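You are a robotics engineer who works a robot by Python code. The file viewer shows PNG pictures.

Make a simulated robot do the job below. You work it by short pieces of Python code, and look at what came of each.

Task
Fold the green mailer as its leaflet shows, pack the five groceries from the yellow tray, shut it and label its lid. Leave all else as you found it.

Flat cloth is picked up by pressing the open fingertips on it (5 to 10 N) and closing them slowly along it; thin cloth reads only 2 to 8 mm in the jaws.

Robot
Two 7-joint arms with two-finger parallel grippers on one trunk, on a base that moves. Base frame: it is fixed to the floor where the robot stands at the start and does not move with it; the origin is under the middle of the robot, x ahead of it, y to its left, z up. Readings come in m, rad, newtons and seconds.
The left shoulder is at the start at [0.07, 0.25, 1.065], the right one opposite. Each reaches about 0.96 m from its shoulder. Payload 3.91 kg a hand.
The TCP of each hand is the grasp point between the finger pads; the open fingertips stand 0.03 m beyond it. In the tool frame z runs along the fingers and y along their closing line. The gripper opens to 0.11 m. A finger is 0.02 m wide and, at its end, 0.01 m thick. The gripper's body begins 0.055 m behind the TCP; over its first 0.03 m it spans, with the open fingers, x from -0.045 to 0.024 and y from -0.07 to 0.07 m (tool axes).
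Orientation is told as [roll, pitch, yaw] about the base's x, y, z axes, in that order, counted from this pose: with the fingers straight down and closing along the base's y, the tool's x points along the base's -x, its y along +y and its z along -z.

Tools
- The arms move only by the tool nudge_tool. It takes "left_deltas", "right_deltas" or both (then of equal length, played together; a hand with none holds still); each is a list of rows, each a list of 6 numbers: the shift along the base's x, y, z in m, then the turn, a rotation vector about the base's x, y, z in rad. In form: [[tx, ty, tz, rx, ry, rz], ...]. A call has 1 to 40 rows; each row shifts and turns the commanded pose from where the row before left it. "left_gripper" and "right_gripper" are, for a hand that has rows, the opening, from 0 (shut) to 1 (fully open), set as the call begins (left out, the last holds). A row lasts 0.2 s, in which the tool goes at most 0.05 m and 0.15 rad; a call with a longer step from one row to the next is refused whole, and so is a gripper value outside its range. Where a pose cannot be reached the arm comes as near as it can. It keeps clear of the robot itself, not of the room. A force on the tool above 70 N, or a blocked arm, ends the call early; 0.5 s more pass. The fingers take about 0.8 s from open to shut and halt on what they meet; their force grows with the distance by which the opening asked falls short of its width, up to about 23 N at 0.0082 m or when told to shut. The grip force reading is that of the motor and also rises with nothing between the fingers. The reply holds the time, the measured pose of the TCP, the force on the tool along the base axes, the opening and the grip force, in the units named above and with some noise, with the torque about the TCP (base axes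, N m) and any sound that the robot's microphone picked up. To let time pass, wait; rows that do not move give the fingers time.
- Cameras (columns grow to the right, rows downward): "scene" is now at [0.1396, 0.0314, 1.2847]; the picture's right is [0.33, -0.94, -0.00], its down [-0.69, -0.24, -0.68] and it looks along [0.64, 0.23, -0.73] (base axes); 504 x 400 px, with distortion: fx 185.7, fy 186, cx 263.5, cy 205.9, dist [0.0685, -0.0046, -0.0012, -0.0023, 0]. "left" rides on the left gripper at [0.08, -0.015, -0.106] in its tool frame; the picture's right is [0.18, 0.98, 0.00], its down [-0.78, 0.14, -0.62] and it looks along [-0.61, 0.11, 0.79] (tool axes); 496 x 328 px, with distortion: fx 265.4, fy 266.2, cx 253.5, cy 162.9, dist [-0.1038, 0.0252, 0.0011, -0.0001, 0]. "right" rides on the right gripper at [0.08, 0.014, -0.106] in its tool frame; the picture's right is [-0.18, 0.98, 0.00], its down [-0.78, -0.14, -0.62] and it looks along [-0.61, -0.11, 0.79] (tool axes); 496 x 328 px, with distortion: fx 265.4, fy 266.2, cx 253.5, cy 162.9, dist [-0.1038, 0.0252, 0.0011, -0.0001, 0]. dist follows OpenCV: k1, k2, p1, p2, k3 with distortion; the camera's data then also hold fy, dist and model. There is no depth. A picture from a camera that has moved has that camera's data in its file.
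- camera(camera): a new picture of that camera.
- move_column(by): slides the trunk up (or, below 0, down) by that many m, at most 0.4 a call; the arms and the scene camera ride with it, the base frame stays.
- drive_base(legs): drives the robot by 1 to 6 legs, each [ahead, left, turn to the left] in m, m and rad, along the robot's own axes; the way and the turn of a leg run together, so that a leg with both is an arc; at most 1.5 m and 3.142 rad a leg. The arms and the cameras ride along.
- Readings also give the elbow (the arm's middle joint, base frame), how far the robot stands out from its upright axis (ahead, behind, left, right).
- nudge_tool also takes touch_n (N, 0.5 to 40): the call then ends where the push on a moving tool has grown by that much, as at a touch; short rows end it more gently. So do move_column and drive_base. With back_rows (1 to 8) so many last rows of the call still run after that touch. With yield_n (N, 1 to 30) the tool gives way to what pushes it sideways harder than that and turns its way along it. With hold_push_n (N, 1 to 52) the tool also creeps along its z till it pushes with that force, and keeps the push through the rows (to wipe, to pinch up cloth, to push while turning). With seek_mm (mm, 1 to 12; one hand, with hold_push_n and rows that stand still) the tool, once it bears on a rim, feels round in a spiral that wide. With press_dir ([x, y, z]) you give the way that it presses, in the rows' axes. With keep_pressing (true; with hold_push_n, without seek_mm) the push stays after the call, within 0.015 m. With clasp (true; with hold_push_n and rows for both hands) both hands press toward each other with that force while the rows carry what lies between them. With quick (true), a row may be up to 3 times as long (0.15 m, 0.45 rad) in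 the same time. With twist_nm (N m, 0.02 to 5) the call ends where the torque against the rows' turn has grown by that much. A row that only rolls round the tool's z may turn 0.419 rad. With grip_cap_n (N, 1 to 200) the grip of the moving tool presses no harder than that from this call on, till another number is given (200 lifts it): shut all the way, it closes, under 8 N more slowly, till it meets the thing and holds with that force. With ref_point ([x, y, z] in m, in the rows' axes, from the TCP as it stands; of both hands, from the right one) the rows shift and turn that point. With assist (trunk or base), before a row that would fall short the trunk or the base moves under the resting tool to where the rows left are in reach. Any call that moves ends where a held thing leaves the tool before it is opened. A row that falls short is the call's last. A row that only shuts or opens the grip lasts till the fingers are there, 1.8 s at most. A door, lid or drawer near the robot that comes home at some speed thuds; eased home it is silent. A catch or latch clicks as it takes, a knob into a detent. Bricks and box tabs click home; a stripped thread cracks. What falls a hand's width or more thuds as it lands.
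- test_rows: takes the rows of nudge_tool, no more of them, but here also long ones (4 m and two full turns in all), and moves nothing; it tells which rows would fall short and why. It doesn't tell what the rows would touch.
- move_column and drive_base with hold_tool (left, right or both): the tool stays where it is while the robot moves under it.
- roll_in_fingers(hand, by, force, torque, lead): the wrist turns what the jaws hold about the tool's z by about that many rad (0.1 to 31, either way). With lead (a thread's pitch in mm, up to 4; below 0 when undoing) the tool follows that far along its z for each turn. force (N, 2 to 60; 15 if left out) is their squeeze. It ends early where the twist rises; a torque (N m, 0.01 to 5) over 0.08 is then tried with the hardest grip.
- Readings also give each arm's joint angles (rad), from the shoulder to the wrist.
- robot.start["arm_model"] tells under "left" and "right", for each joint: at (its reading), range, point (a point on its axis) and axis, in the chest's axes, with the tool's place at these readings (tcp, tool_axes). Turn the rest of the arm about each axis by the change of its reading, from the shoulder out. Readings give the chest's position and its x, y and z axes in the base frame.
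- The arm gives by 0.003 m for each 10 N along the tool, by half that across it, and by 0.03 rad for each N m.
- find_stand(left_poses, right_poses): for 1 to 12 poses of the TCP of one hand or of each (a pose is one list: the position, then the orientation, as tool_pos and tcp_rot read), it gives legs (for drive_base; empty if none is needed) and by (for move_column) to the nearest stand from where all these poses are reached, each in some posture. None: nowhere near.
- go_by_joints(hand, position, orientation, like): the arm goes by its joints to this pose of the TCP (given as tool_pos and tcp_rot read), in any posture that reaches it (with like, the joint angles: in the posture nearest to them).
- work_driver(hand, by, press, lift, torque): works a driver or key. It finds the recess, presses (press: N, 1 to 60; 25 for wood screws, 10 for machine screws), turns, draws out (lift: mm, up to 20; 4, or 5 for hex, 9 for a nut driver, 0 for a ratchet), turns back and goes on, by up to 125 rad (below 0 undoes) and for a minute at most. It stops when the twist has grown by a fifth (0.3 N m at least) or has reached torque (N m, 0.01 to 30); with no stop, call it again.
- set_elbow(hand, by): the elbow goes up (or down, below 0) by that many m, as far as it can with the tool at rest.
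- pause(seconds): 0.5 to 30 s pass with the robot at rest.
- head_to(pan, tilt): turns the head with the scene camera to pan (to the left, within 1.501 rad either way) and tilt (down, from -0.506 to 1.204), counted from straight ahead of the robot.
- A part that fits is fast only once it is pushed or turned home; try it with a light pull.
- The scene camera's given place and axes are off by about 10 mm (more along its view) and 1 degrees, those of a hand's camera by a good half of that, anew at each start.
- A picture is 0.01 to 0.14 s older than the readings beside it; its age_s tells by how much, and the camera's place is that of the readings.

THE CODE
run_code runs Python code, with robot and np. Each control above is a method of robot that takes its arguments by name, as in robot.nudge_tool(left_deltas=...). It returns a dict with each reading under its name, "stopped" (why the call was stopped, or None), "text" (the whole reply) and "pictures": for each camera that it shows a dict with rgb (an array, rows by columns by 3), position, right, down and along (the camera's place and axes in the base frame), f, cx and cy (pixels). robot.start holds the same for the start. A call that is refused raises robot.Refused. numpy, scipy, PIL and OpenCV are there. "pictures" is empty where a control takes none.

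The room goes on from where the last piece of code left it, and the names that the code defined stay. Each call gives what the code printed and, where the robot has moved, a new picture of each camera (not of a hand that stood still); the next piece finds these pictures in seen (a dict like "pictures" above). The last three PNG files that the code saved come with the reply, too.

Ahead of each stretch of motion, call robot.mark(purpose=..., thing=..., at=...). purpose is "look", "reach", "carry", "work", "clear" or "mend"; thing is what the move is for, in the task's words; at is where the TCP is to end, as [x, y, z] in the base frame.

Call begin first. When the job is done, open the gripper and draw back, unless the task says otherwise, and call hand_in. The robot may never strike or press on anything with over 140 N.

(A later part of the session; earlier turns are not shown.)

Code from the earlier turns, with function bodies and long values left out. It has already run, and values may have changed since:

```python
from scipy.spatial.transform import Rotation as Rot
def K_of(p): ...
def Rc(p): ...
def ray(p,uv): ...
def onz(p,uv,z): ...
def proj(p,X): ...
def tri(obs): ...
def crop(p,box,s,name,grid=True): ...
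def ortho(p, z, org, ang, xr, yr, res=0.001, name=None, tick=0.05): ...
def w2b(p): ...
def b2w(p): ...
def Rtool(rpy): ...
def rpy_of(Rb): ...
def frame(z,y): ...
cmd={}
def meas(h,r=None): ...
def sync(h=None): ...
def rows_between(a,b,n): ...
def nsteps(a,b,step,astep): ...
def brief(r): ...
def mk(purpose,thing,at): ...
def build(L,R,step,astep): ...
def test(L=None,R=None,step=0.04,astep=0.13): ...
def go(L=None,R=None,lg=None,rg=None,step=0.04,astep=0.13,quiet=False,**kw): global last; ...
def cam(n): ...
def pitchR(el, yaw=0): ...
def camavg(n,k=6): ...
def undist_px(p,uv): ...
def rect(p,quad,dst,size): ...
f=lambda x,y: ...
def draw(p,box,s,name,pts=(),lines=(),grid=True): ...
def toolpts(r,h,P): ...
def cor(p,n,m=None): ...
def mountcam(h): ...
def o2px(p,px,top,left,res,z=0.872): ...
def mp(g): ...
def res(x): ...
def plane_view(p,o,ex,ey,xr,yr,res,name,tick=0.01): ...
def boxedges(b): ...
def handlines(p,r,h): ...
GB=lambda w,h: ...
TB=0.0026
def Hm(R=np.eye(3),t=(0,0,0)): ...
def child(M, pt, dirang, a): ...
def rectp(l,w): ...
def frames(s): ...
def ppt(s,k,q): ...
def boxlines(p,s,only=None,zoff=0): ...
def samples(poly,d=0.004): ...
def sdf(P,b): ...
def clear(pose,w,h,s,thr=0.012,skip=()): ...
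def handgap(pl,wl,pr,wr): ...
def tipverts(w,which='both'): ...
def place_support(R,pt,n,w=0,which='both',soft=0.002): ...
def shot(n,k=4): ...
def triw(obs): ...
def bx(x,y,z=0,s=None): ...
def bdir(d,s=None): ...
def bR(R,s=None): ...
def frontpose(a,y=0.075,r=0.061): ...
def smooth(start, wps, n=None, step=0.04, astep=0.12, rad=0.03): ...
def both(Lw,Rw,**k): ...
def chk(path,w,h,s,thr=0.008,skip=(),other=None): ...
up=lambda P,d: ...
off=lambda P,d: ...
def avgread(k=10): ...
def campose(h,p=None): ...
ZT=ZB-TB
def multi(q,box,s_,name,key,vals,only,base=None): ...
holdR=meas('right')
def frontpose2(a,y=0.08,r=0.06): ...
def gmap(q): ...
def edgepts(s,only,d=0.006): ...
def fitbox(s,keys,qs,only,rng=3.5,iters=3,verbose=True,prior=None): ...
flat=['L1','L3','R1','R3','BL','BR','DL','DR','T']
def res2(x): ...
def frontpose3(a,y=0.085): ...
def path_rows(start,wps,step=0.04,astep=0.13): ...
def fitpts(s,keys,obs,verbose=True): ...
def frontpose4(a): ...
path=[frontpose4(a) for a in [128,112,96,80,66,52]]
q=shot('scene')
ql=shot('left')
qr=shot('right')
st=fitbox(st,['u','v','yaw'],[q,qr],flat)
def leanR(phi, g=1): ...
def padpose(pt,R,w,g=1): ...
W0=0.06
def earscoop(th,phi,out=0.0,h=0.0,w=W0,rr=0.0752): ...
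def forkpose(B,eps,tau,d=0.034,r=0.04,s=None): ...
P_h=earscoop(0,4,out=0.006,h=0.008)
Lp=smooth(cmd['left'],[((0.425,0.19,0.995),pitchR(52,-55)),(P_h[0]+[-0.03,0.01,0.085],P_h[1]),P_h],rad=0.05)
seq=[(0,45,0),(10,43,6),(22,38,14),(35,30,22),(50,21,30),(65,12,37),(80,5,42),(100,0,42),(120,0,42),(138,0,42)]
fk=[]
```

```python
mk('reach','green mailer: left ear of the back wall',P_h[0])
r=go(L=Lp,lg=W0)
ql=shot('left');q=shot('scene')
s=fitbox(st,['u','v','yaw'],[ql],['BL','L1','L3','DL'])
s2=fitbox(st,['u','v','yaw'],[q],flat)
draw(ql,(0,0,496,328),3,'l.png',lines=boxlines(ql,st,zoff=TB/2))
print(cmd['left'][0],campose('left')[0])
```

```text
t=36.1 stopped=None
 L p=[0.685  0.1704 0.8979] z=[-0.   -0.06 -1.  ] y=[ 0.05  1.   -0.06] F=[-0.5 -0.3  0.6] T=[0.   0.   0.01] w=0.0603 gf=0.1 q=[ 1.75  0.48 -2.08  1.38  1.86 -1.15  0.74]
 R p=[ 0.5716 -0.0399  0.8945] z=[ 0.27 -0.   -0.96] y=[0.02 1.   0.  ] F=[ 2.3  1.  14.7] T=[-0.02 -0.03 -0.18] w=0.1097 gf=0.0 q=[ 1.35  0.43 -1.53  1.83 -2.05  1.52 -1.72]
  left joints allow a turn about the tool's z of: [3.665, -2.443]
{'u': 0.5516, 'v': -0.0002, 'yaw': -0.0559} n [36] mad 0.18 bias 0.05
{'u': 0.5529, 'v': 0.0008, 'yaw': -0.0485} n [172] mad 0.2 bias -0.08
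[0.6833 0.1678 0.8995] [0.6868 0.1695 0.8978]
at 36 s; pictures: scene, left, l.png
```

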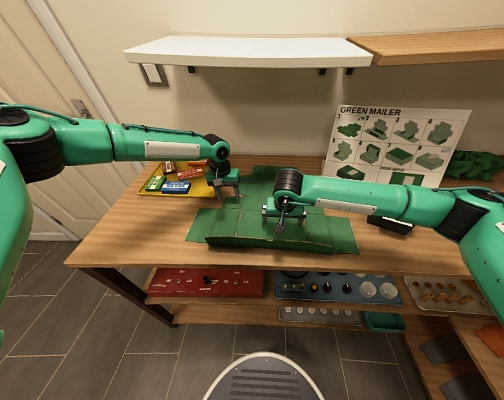

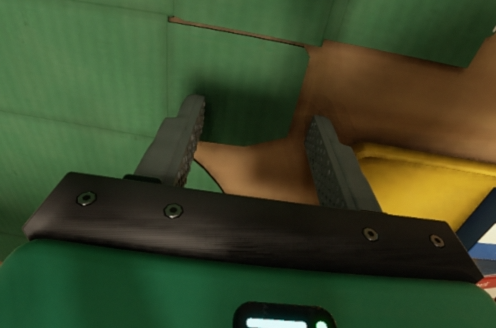

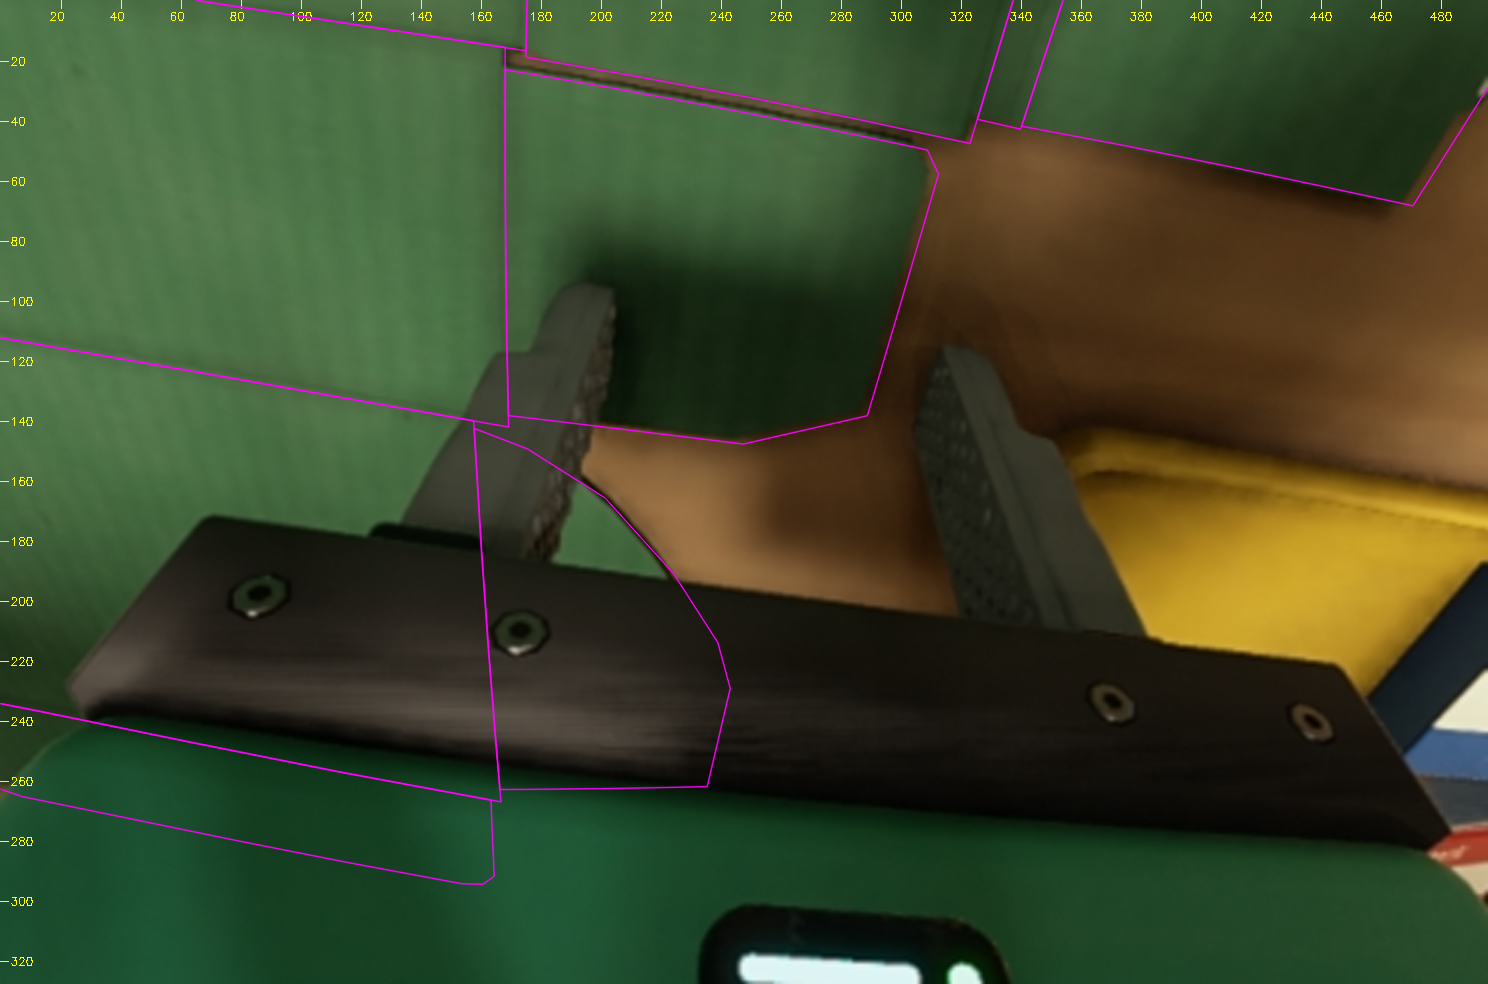

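```python
def sync2(h):
    a=meas(h);b=campose(h);cmd[h]=((a[0]+b[0])/2,Rot.from_matrix([a[1],b[1]]).mean().as_matrix())
def tobox(p,s=None):
    s=s or st;return (np.array(p)-[s['u'],s['v'],s['z']])@Rot.from_euler('z',s['yaw']).as_matrix()
def padpt(h,w,g=1,P=None):
    P=P or cmd[h];return P[0]+P[1]@np.array([0,g*w/2,0.03])
sync2('left');st.update(u=0.553,v=0.0,yaw=-0.049)
P=earscoop(0,4,out=0.003,h=-0.004)
mk('reach','green mailer: edge of the left back ear',P[0])
r=go(L=[(P[0],P[1],4)],touch_n=2)
sync2('left');print('pad',tobox(padpt('left',W0)))
```

```text
t=37.4 stopped=stopped in row 4 (left hand): the force on the tool changed by as much as was asked; the commanded pose now lies on the row's line, as far along as the tool got
 L p=[0.6836 0.1665 0.8938] z=[ 0.   -0.06 -1.  ] y=[ 0.05  1.   -0.06] F=[ 0.4 -0.5  0.7] T=[0.02 0.05 0.01] w=0.0603 gf=0.0 q=[ 1.74  0.48 -2.08  1.39  1.86 -1.14  0.76]
 R p=[ 0.5716 -0.0399  0.8945] z=[ 0.27 -0.   -0.96] y=[0.02 1.   0.  ] F=[ 2.7  0.3 14.2] T=[-0.03 -0.03 -0.19] w=0.1097 gf=0.0 q=[ 1.35  0.43 -1.53  1.83 -2.05  1.52 -1.72]
  left joints allow a turn about the tool's z of: [3.665, -2.443]
  stopped in row 4 (left hand): the force on the tool changed by as much as was asked; the commanded pose now lies on the row's line, as far along as the tool got
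pad [0.1224 0.2012 0.0014]
at 37 s; pictures: scene, left
```

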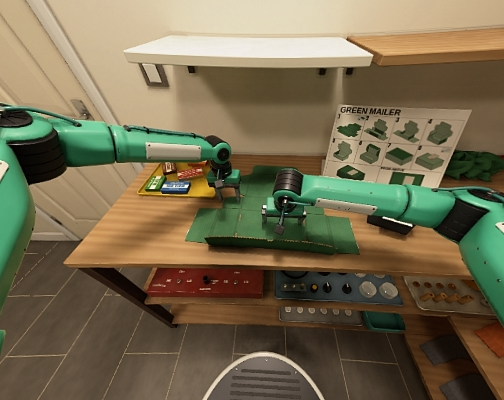

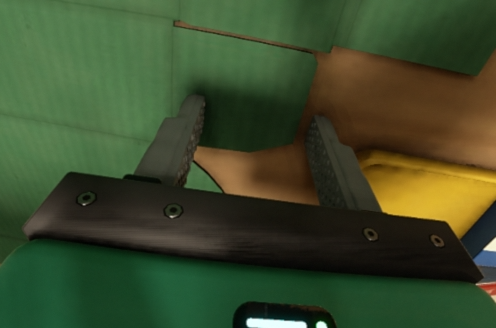

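```python
r=go(L=[(cmd['left'][0],None,4)],hold_push_n=3,press_dir=[0,0,-1])
sync2('left');print('pad',tobox(padpt('left',W0)))
ql=shot('left')
s=fitbox(st,['u','v','yaw','z'],[ql],['BL','L1','L3','DL'])
draw(ql,(150,0,400,200),6,'l.png',lines=boxlines(ql,st,zoff=TB/2))
```

```text
t=38.3 stopped=None
 L p=[0.6842 0.1656 0.8922] z=[ 0.   -0.06 -1.  ] y=[ 0.05  1.   -0.06] F=[-0.6  0.6  2.9] T=[ 0.15 -0.   -0.03] w=0.0603 gf=0.4 q=[ 1.74  0.48 -2.08  1.38  1.86 -1.14  0.76]
 R p=[ 0.5716 -0.0399  0.8945] z=[ 0.27 -0.   -0.96] y=[0.02 1.   0.  ] F=[ 2.5  1.2 14.1] T=[-0.03 -0.04 -0.17] w=0.1097 gf=0.0 q=[ 1.35  0.43 -1.53  1.83 -2.06  1.52 -1.72]
  left_mean force: [0.12, 0.39, 2.06]
  right_mean force: [1.97, 1.66, 14.14]
  left joints allow a turn about the tool's z of: [3.665, -2.443]
pad [0.1235 0.1995 0.    ]
{'u': 0.5512, 'v': -0.0008, 'yaw': -0.0545, 'z': 0.8583} n [32] mad 0.1 bias 0.02
at 38 s; pictures: scene, l.png
```

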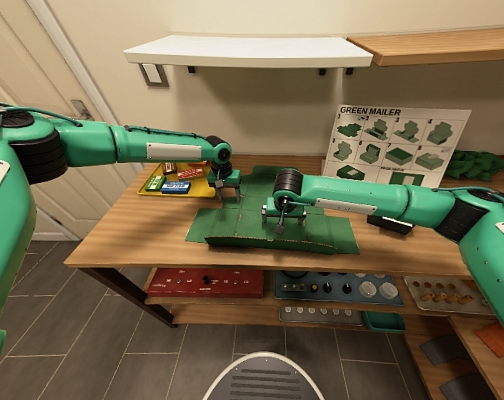

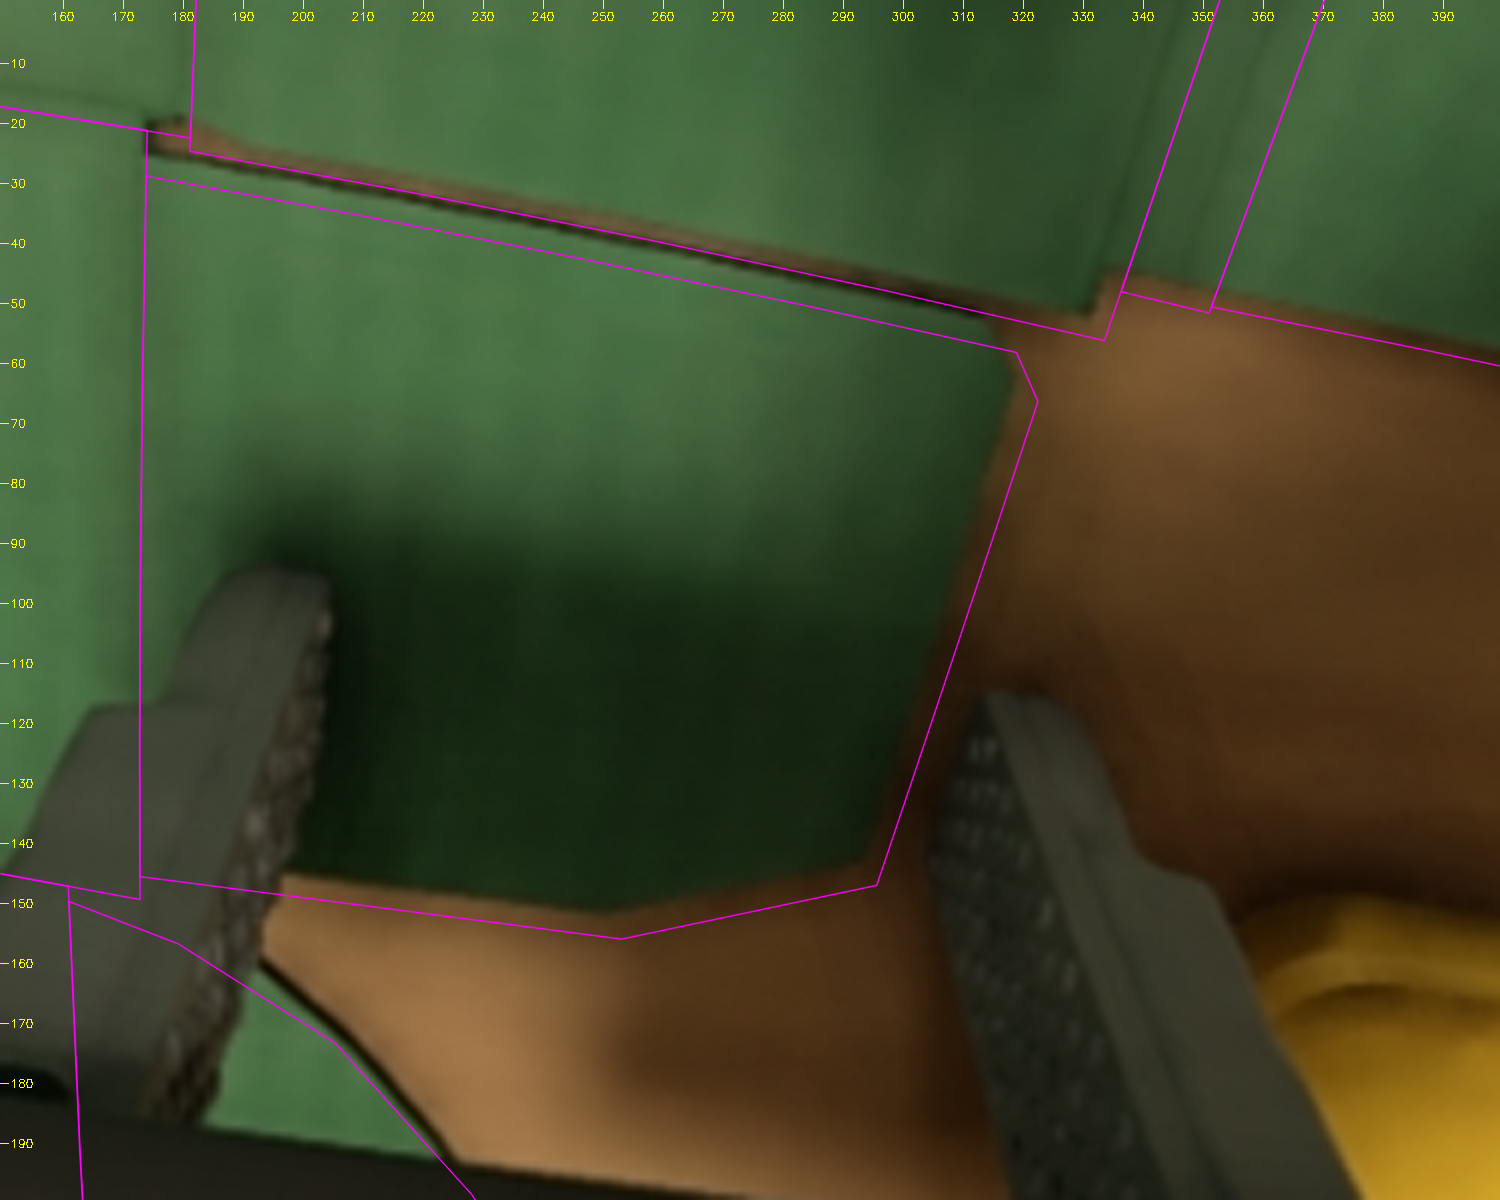

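```python
mk('work','green mailer: lift the left back ear by its edge',earscoop(28,4)[0])
P=off(cmd['left'],bdir((0,-0.004,0.0004)))
r=go(L=[(P[0],None,2),(P[0],None,4)],hold_push_n=4,press_dir=list(w2b(bdir((0,-1,0)))))
sync2('left');p0=tobox(padpt('left',W0));print('pad',p0)
ql=shot('left',2);crop(ql,(150,0,400,200),5,'l0.png')
```

```text
t=39.7 stopped=None
 L p=[0.6834 0.1617 0.8925] z=[ 0.   -0.06 -1.  ] y=[ 0.05  1.   -0.06] F=[0.4 4.2 3.7] T=[0.25 0.05 0.  ] w=0.0609 gf=1.6 q=[ 1.74  0.47 -2.07  1.38  1.85 -1.14  0.76]
 R p=[ 0.5716 -0.0399  0.8945] z=[ 0.27 -0.   -0.96] y=[0.02 1.   0.  ] F=[ 2.4 -1.4 14.8] T=[-0.02 -0.07 -0.18] w=0.1097 gf=0.0 q=[ 1.35  0.43 -1.53  1.83 -2.06  1.52 -1.72]
  left_mean force: [-0.99, 2.89, 3.42]
  right_mean force: [3.07, -0.81, 14.05]
  left joints allow a turn about the tool's z of: [3.665, -2.443]
pad [0.1234 0.1963 0.0009]
at 40 s; pictures: scene, left, l0.png
```

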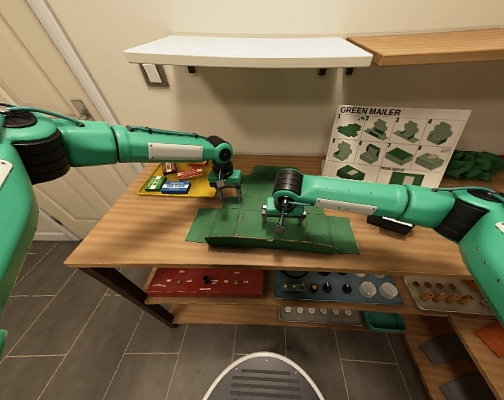

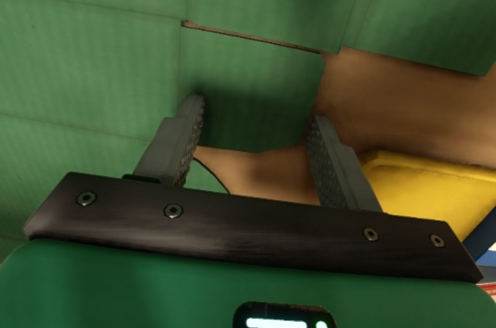

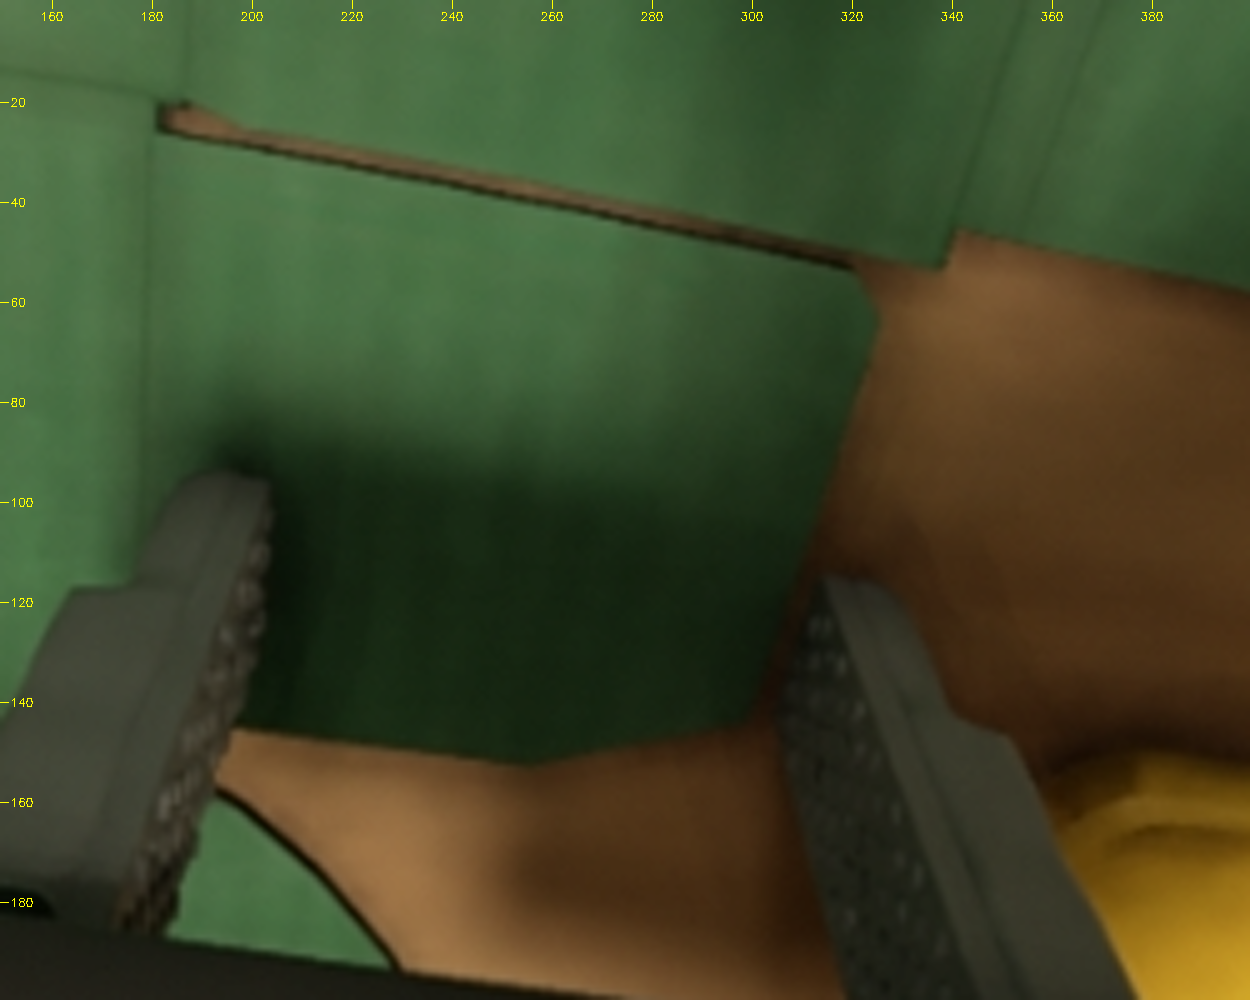

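```python
def arc_from(P0_,ths,rr=0.075,g=1):
    return [off(P0_,bdir((0,-g*rr*(1-np.cos(np.radians(t))),rr*np.sin(np.radians(t)))))+(1,) for t in ths]
Pe0=cmd['left']
r=go(L=arc_from(Pe0,[2,5,9,14,20]),hold_push_n=4,press_dir=list(w2b(bdir((0,-1,0)))))
sync2('left');print('pad',tobox(padpt('left',W0)))
ql=shot('left',2);multi(ql,(100,0,400,220),5,'l0.png','BL',[0,20],['BL'])
```

```text
t=41.1 stopped=None
 L p=[0.683  0.1513 0.9158] z=[ 0.   -0.07 -1.  ] y=[ 0.05  1.   -0.07] F=[0.  0.4 0.3] T=[-0.01  0.01 -0.03] w=0.0602 gf=0.0 q=[ 1.77  0.47 -2.05  1.4   1.87 -1.18  0.78]
 R p=[ 0.5716 -0.0399  0.8945] z=[ 0.27 -0.   -0.96] y=[0.02 1.   0.  ] F=[ 1.7 -0.9 14.7] T=[-0.02 -0.   -0.1 ] w=0.1097 gf=0.1 q=[ 1.35  0.43 -1.53  1.83 -2.05  1.52 -1.72]
  left joints allow a turn about the tool's z of: [3.665, -2.443]
pad [0.123  0.1852 0.0238]
at 41 s; pictures: scene, left, l0.png
```

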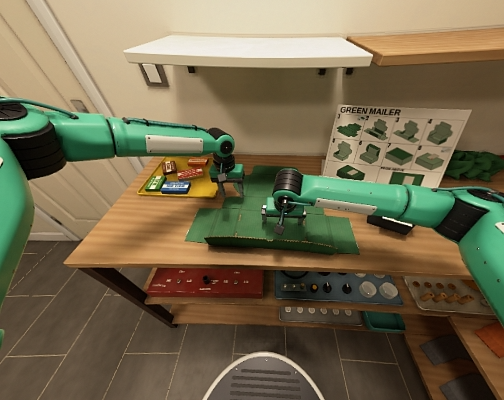

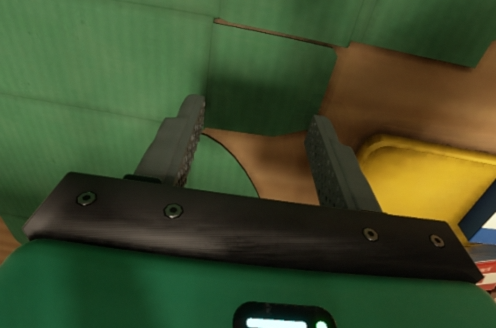

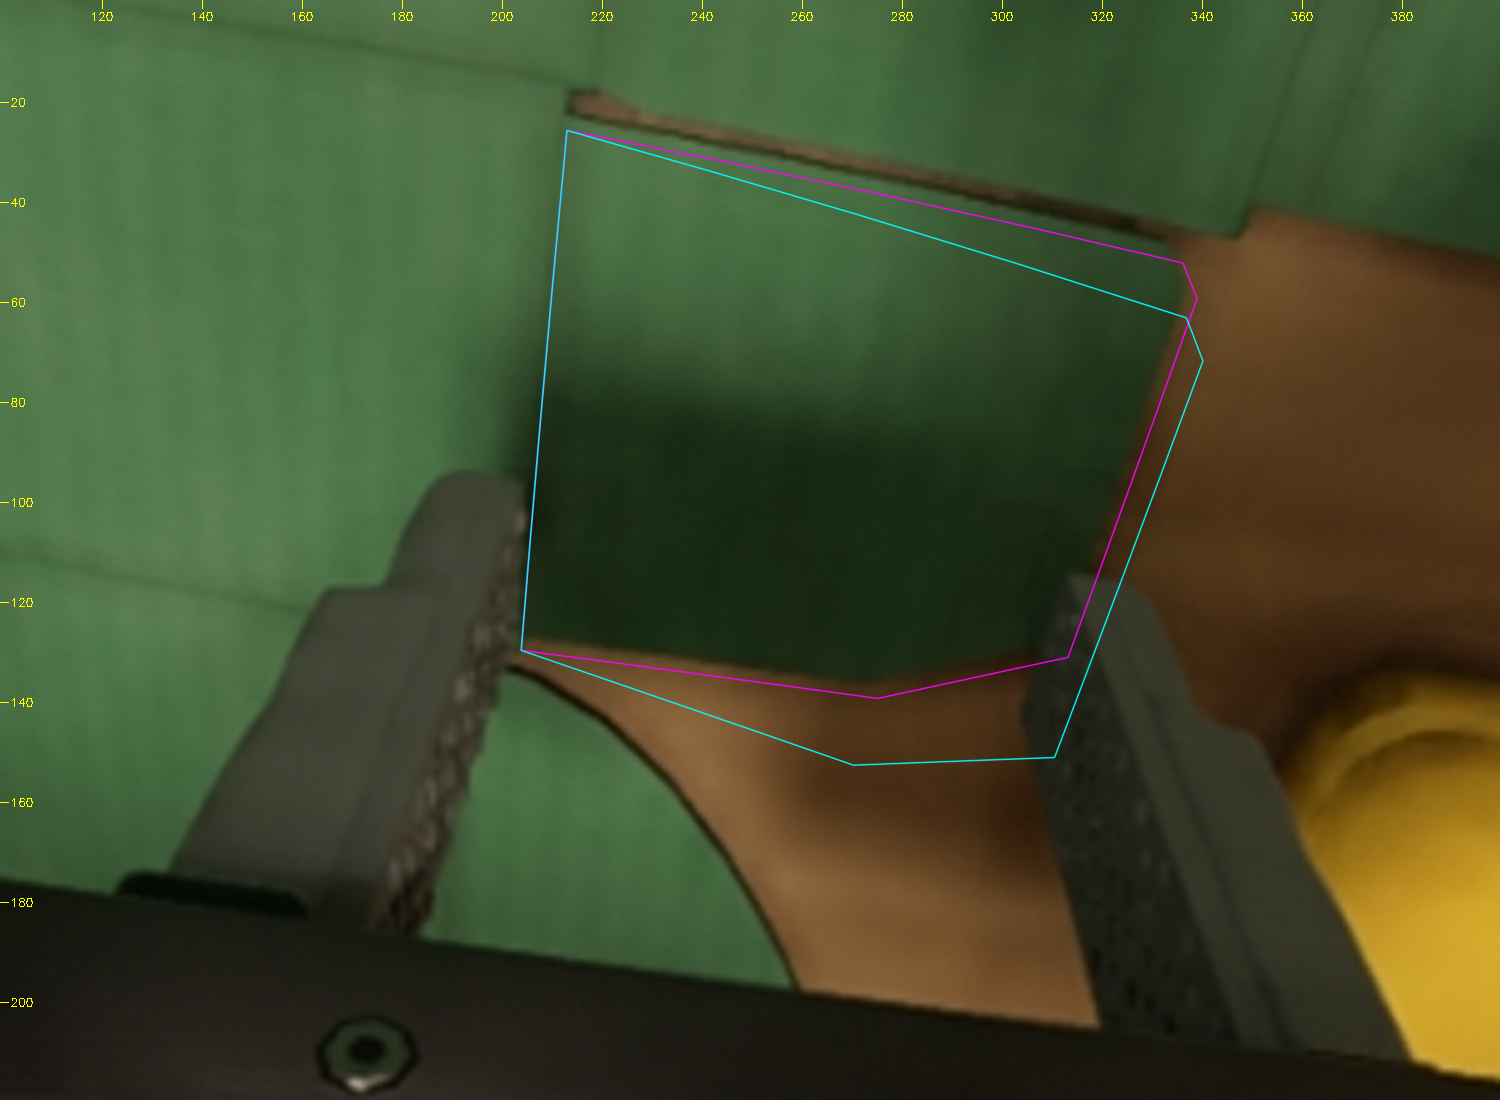

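```python
mk('mend','green mailer: edge of the left back ear',earscoop(0,4)[0])
Pa=earscoop(0,4,out=0.002,h=0.006);Pb=earscoop(0,4,out=0.002,h=-0.001)
go(L=[(Pa[0],Pa[1],2)],quiet=True)
r=go(L=[(Pb[0],Pb[1],3)],touch_n=1.5)
sync2('left');print('pad',tobox(padpt('left',W0)))
P=off(cmd['left'],bdir((0,-0.003,0)))
r=go(L=[(P[0],None,2),(P[0],None,5)],hold_push_n=6,press_dir=list(w2b(bdir((0,-1,0)))))
sync2('left');p0=tobox(padpt('left',W0));print('pad',p0)
ql=shot('left',2);crop(ql,(250,60,370,170),9,'l0.png')
```

```text
t=43.8 stopped=stopped in row 3 (left hand): the force on the tool changed by as much as was asked; the commanded pose now lies on the row's line, as far along as the tool got
 L p=[0.6827 0.1643 0.8929] z=[-0.   -0.07 -1.  ] y=[ 0.05  1.   -0.07] F=[-0.7  0.1  2.1] T=[0.11 0.03 0.04] w=0.0601 gf=0.1 q=[ 1.73  0.48 -2.05  1.38  1.85 -1.16  0.76]
 R p=[ 0.5715 -0.0399  0.8945] z=[ 0.27 -0.   -0.96] y=[0.02 1.   0.  ] F=[ 2.1 -1.3 15.1] T=[-0.09 -0.09 -0.14] w=0.1097 gf=0.1 q=[ 1.35  0.43 -1.53  1.83 -2.06  1.52 -1.72]
  left joints allow a turn about the tool's z of: [3.665, -2.443]
  stopped in row 3 (left hand): the force on the tool changed by as much as was asked; the commanded pose now lies on the row's line, as far along as the tool got
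pad [0.1215 0.1979 0.0006]
t=45.3 stopped=None
 L p=[0.6828 0.1595 0.8925] z=[-0.   -0.06 -1.  ] y=[ 0.05  1.   -0.06] F=[0.4 5.  2.2] T=[ 0.29 -0.01  0.05] w=0.0612 gf=2.5 q=[ 1.72  0.47 -2.05  1.38  1.84 -1.16  0.78]
 R p=[ 0.5715 -0.0399  0.8945] z=[ 0.27 -0.   -0.96] y=[0.02 1.   0.  ] F=[ 2.2 -2.2 14.4] T=[-0.05 -0.05 -0.13] w=0.1097 gf=0.1 q=[ 1.35  0.43 -1.53  1.83 -2.05  1.52 -1.72]
  left_mean force: [-1.59, 4.63, 2.43]
  right_mean force: [2.81, -1.85, 14.6]
  left joints allow a turn about the tool's z of: [3.665, -2.443]
pad [0.1225 0.1938 0.0005]
at 45 s; pictures: scene, left, l0.png
```

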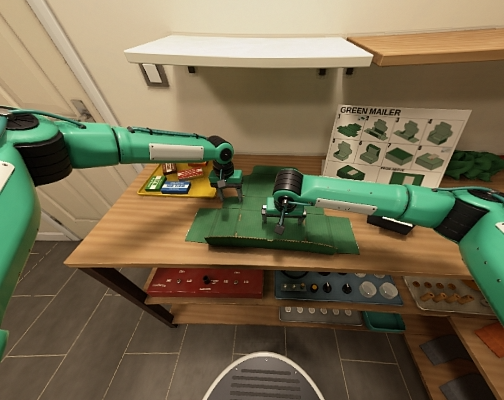

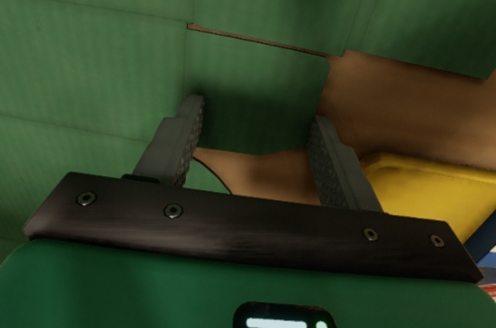

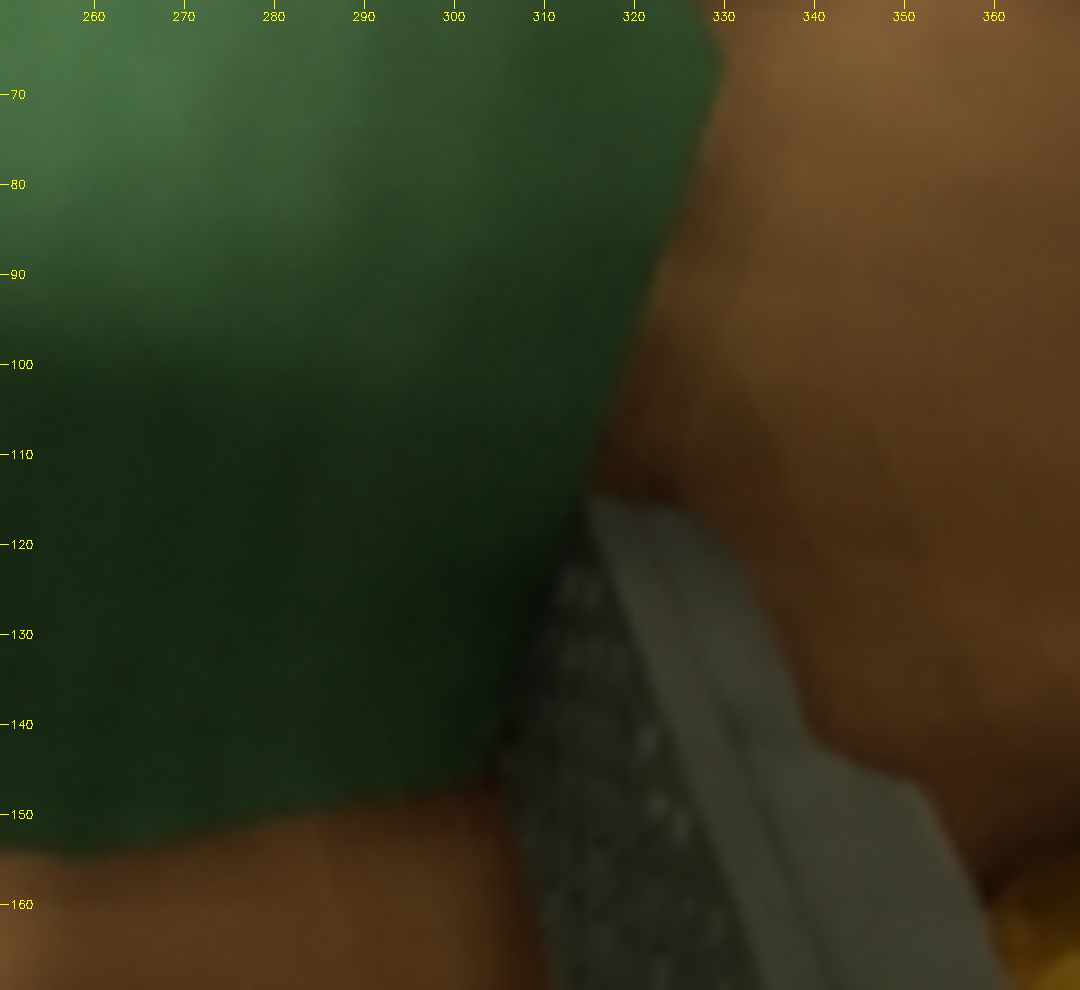

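```python
mk('work','green mailer: lift the left back ear by its edge',earscoop(22,4)[0])
Pe0=cmd['left']
r=go(L=arc_from(Pe0,[1,3,6,10,15,22]),hold_push_n=5,press_dir=list(w2b(bdir((0,-1,0)))))
sync2('left');print('pad',tobox(padpt('left',W0)))
ql=shot('left',2);multi(ql,(100,0,400,220),5,'l0.png','BL',[0,22],['BL'])
```

```text
t=47.0 stopped=None
 L p=[0.6831 0.1553 0.92  ] z=[-0.   -0.06 -1.  ] y=[ 0.04  1.   -0.06] F=[-0.1  2.1  0.1] T=[ 0.09 -0.01 -0.01] w=0.0608 gf=1.6 q=[ 1.76  0.48 -2.02  1.39  1.86 -1.2   0.78]
 R p=[ 0.5715 -0.0399  0.8945] z=[ 0.27 -0.   -0.96] y=[0.02 1.   0.  ] F=[ 2.2 -2.5 14.8] T=[-0.   -0.05 -0.1 ] w=0.1097 gf=0.0 q=[ 1.35  0.43 -1.53  1.83 -2.05  1.52 -1.72]
  left joints allow a turn about the tool's z of: [3.665, -2.443]
pad [0.1226 0.189  0.0284]
at 47 s; pictures: scene, left, l0.png
```

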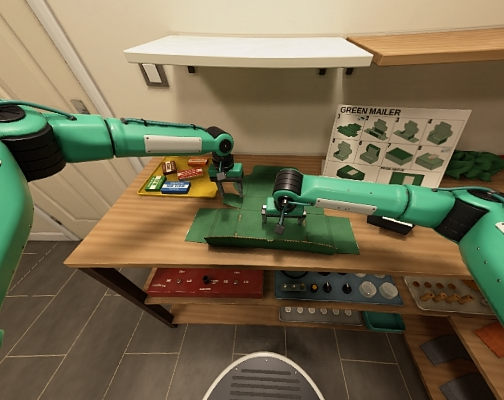

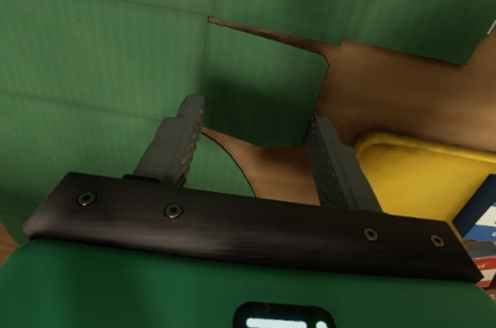

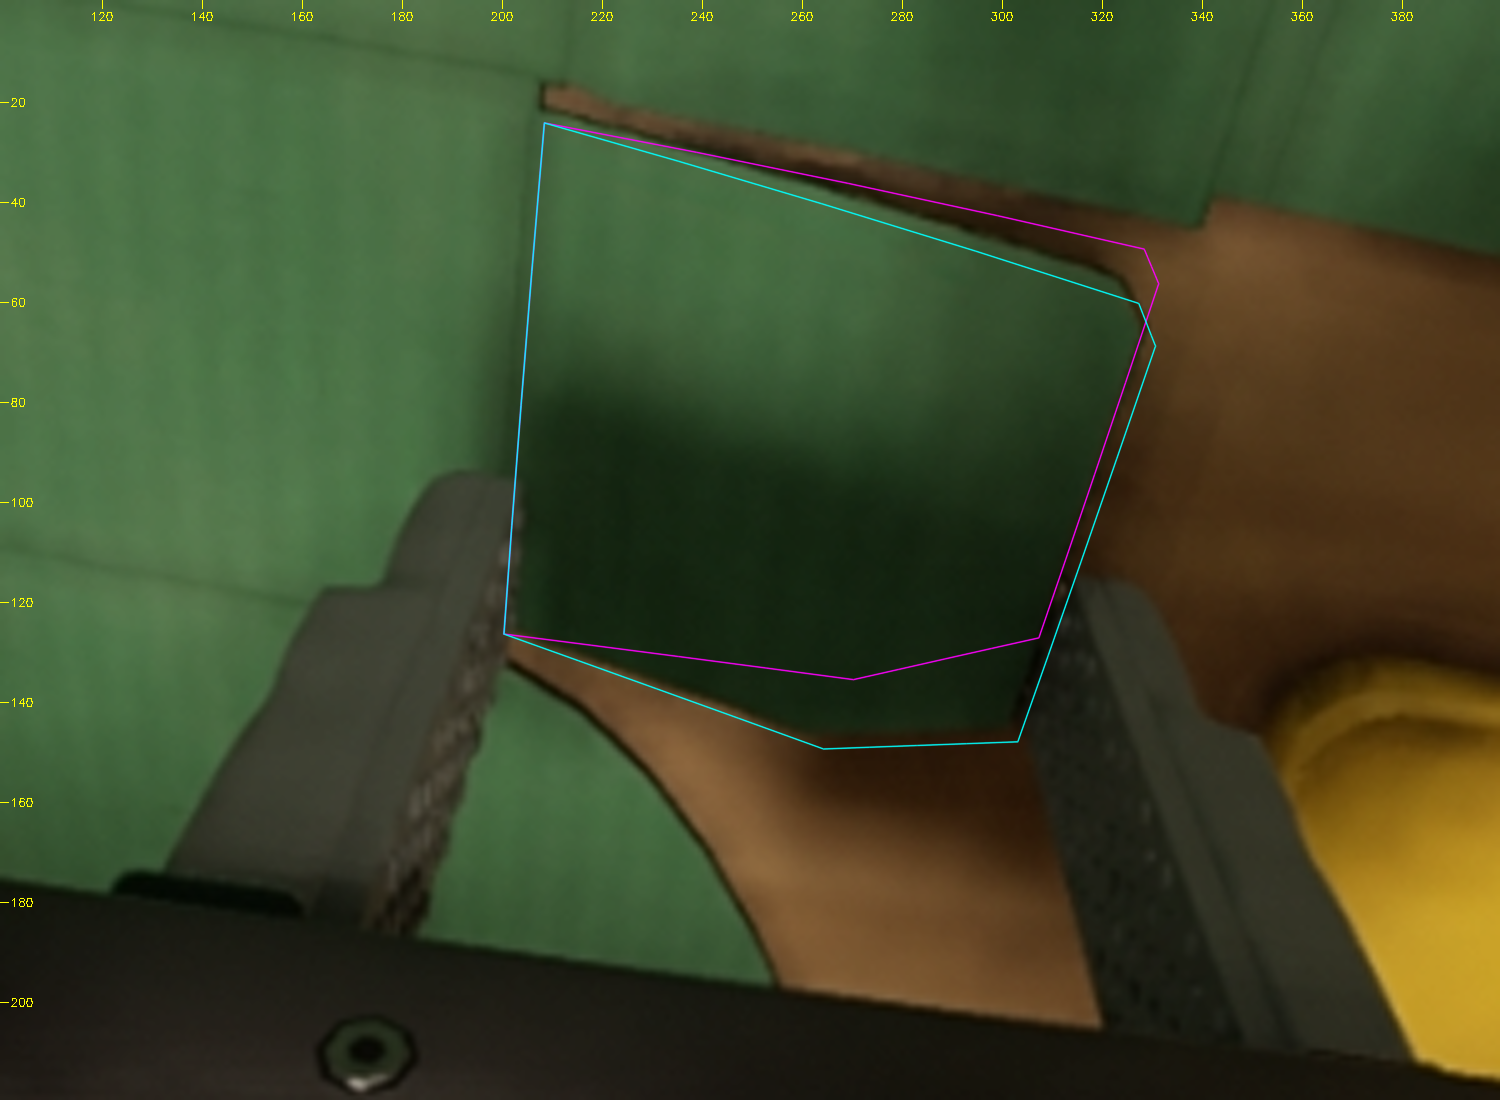

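```python
st.update(u=0.5518,v=-0.0008,yaw=-0.053)
pp=tobox(padpt('left',W0))-[0,0.1203,0];print(pp,np.hypot(*pp[1:]),np.degrees(np.arctan2(pp[2],pp[1])))
r0=np.hypot(*pp[1:]);t0=np.degrees(np.arctan2(pp[2],pp[1]))
path=[]
for k,dr in zip([.2,.4,.6,.8,1],[0.0006,0.0009,0.0015,0.003,0.006]):
    t=np.radians(t0+(30-t0)*k);path.append(padpose(bx(0.1235+0.0015*k,0.1203+(r0-dr)*np.cos(t),(r0-dr)*np.sin(t)),leanR(4+31*k),W0))
Pf,sf=forkpose(0,55,0,d=0.035,r=0.043)
print(path[-1][0],Pf[0],clear(Pf,W0,'left',st,skip=['BL']))
mk('reach','green mailer: left back ear',Pf[0])
r=go(L=path+[(Pf[0],Pf[1],3)])
r=go(L=[(Pf[0],Pf[1],2)],lg=0.0055)
st['BL']=55
ql=shot('left',2);draw(ql,(0,0,496,328),3,'l0.png',lines=boxlines(ql,st))
```

```text
[0.123  0.07   0.0284] 0.07555334206731014 22.076854977512347
[0.6858 0.1655 0.9368] [0.683  0.15   0.9134] ['table/tip+ 7.3']
t=49.3 stopped=None
 L p=[0.6819 0.1485 0.9135] z=[-0.03 -0.58 -0.82] y=[ 0.04  0.81 -0.58] F=[-0.2  0.6  0.3] T=[ 0.04  0.02 -0.01] w=0.0597 gf=0.1 q=[ 1.55  0.66 -1.79  1.38  2.17 -1.01  0.44]
 R p=[ 0.5715 -0.04    0.8945] z=[ 0.27 -0.   -0.96] y=[0.02 1.   0.  ] F=[ 1.7 -2.1 15.1] T=[-0.04 -0.04 -0.16] w=0.1097 gf=0.1 q=[ 1.35  0.43 -1.53  1.83 -2.05  1.53 -1.72]
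  left joints allow a turn about the tool's z of: [3.491, -2.967]
t=50.2 stopped=None
 L p=[0.682  0.1487 0.9131] z=[-0.03 -0.58 -0.82] y=[ 0.04  0.81 -0.58] F=[ 0.1 -1.1  0.4] T=[-0.03  0.02  0.02] w=0.0060 gf=0.1 q=[ 1.55  0.66 -1.78  1.37  2.17 -1.01  0.44]
 R p=[ 0.5715 -0.04    0.8945] z=[ 0.27 -0.   -0.96] y=[0.02 1.   0.  ] F=[ 2.  -2.5 14.5] T=[-0.06 -0.06 -0.13] w=0.1097 gf=0.0 q=[ 1.35  0.43 -1.53  1.83 -2.05  1.53 -1.72]
  left_mean force: [0.04, 0.19, 0.09]
  right_mean force: [2.46, -1.8, 14.59]
  left joints allow a turn about the tool's z of: [3.491, -2.967]
at 50 s; pictures: scene, left, l0.png
```

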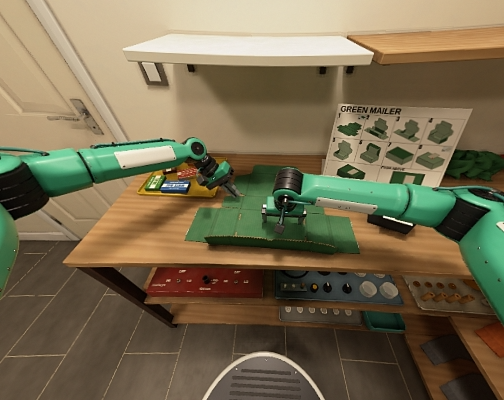

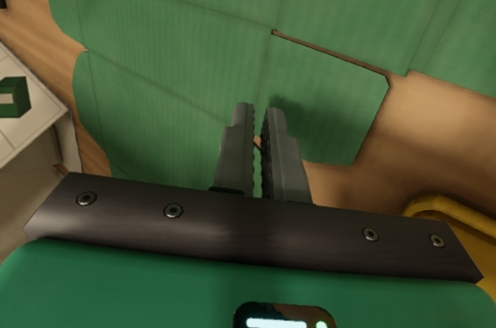

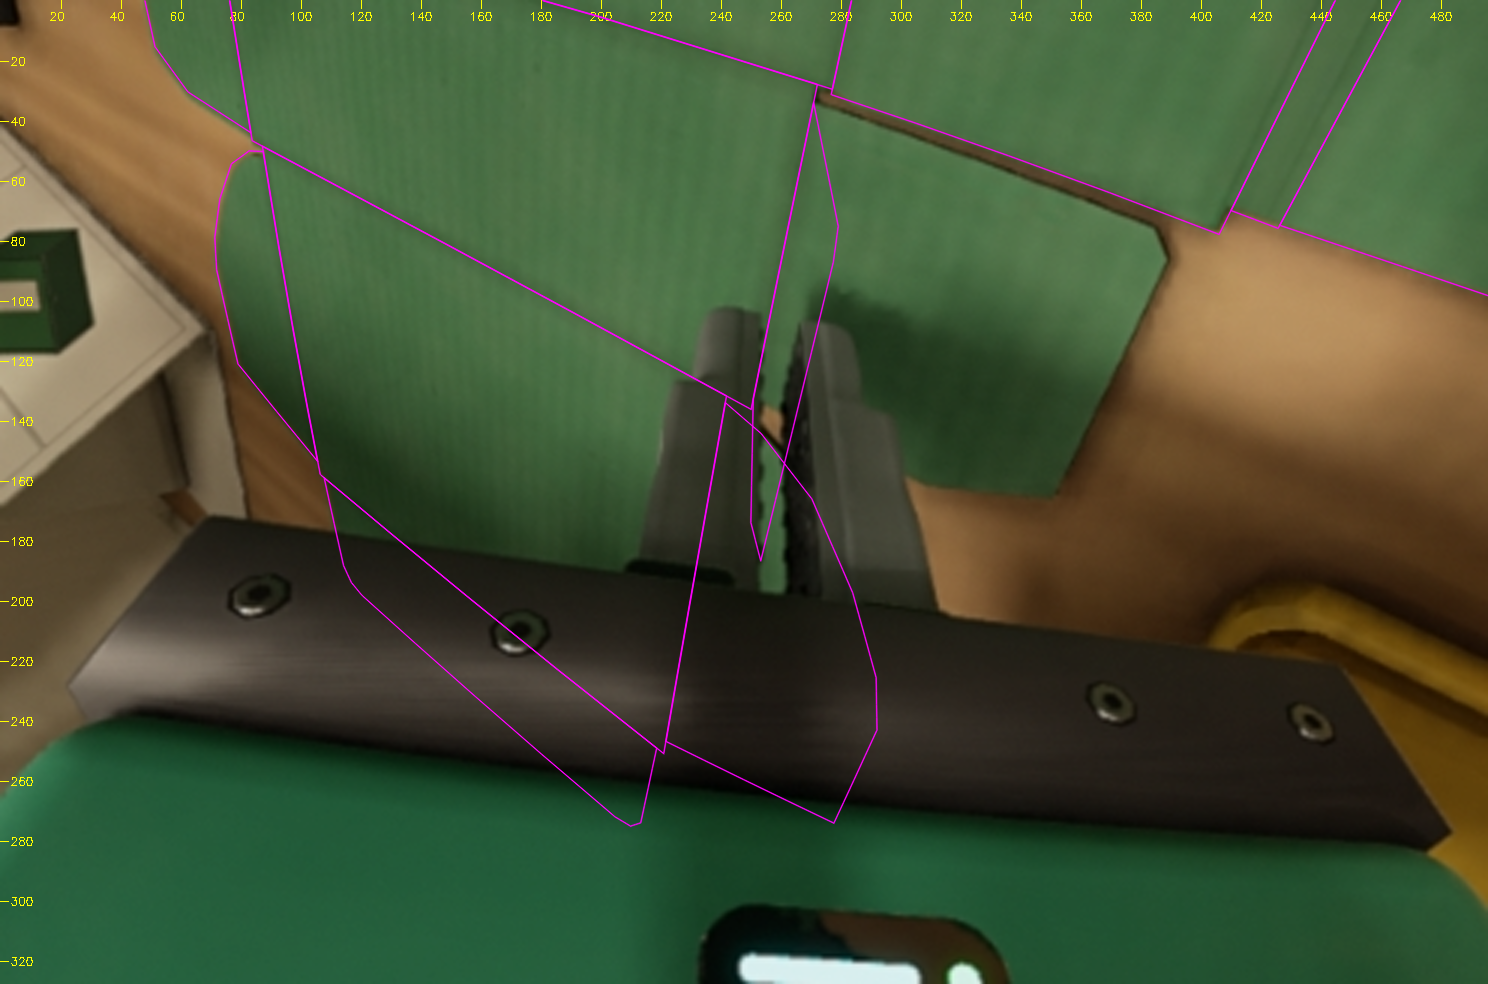

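```python
ql=shot('left');s=dict(st);s['BL']=5
s=fitbox(s,['u','v','yaw'],[ql],['L1','L3','DL','DR','BR'])
s=fitpts(s,['BL'],[(ql,'BL',(.072,-.0035,TB/2),(385,75.5)),(ql,'BL',(.075,-.007,TB/2),(389,86)),(ql,'BL',(.075,-.057,TB/2),(351,165))])
draw(ql,(200,0,496,220),5,'l0.png',lines=boxlines(ql,s,zoff=TB/2))
```

```text
{'u': 0.5531, 'v': -0.0013, 'yaw': -0.0472} n [48] mad 0.17 bias -0.28
{'BL': 2.0788} [3.4 3.4 2.1 2.  1.2 2.2]
at 50 s; pictures: l0.png
```

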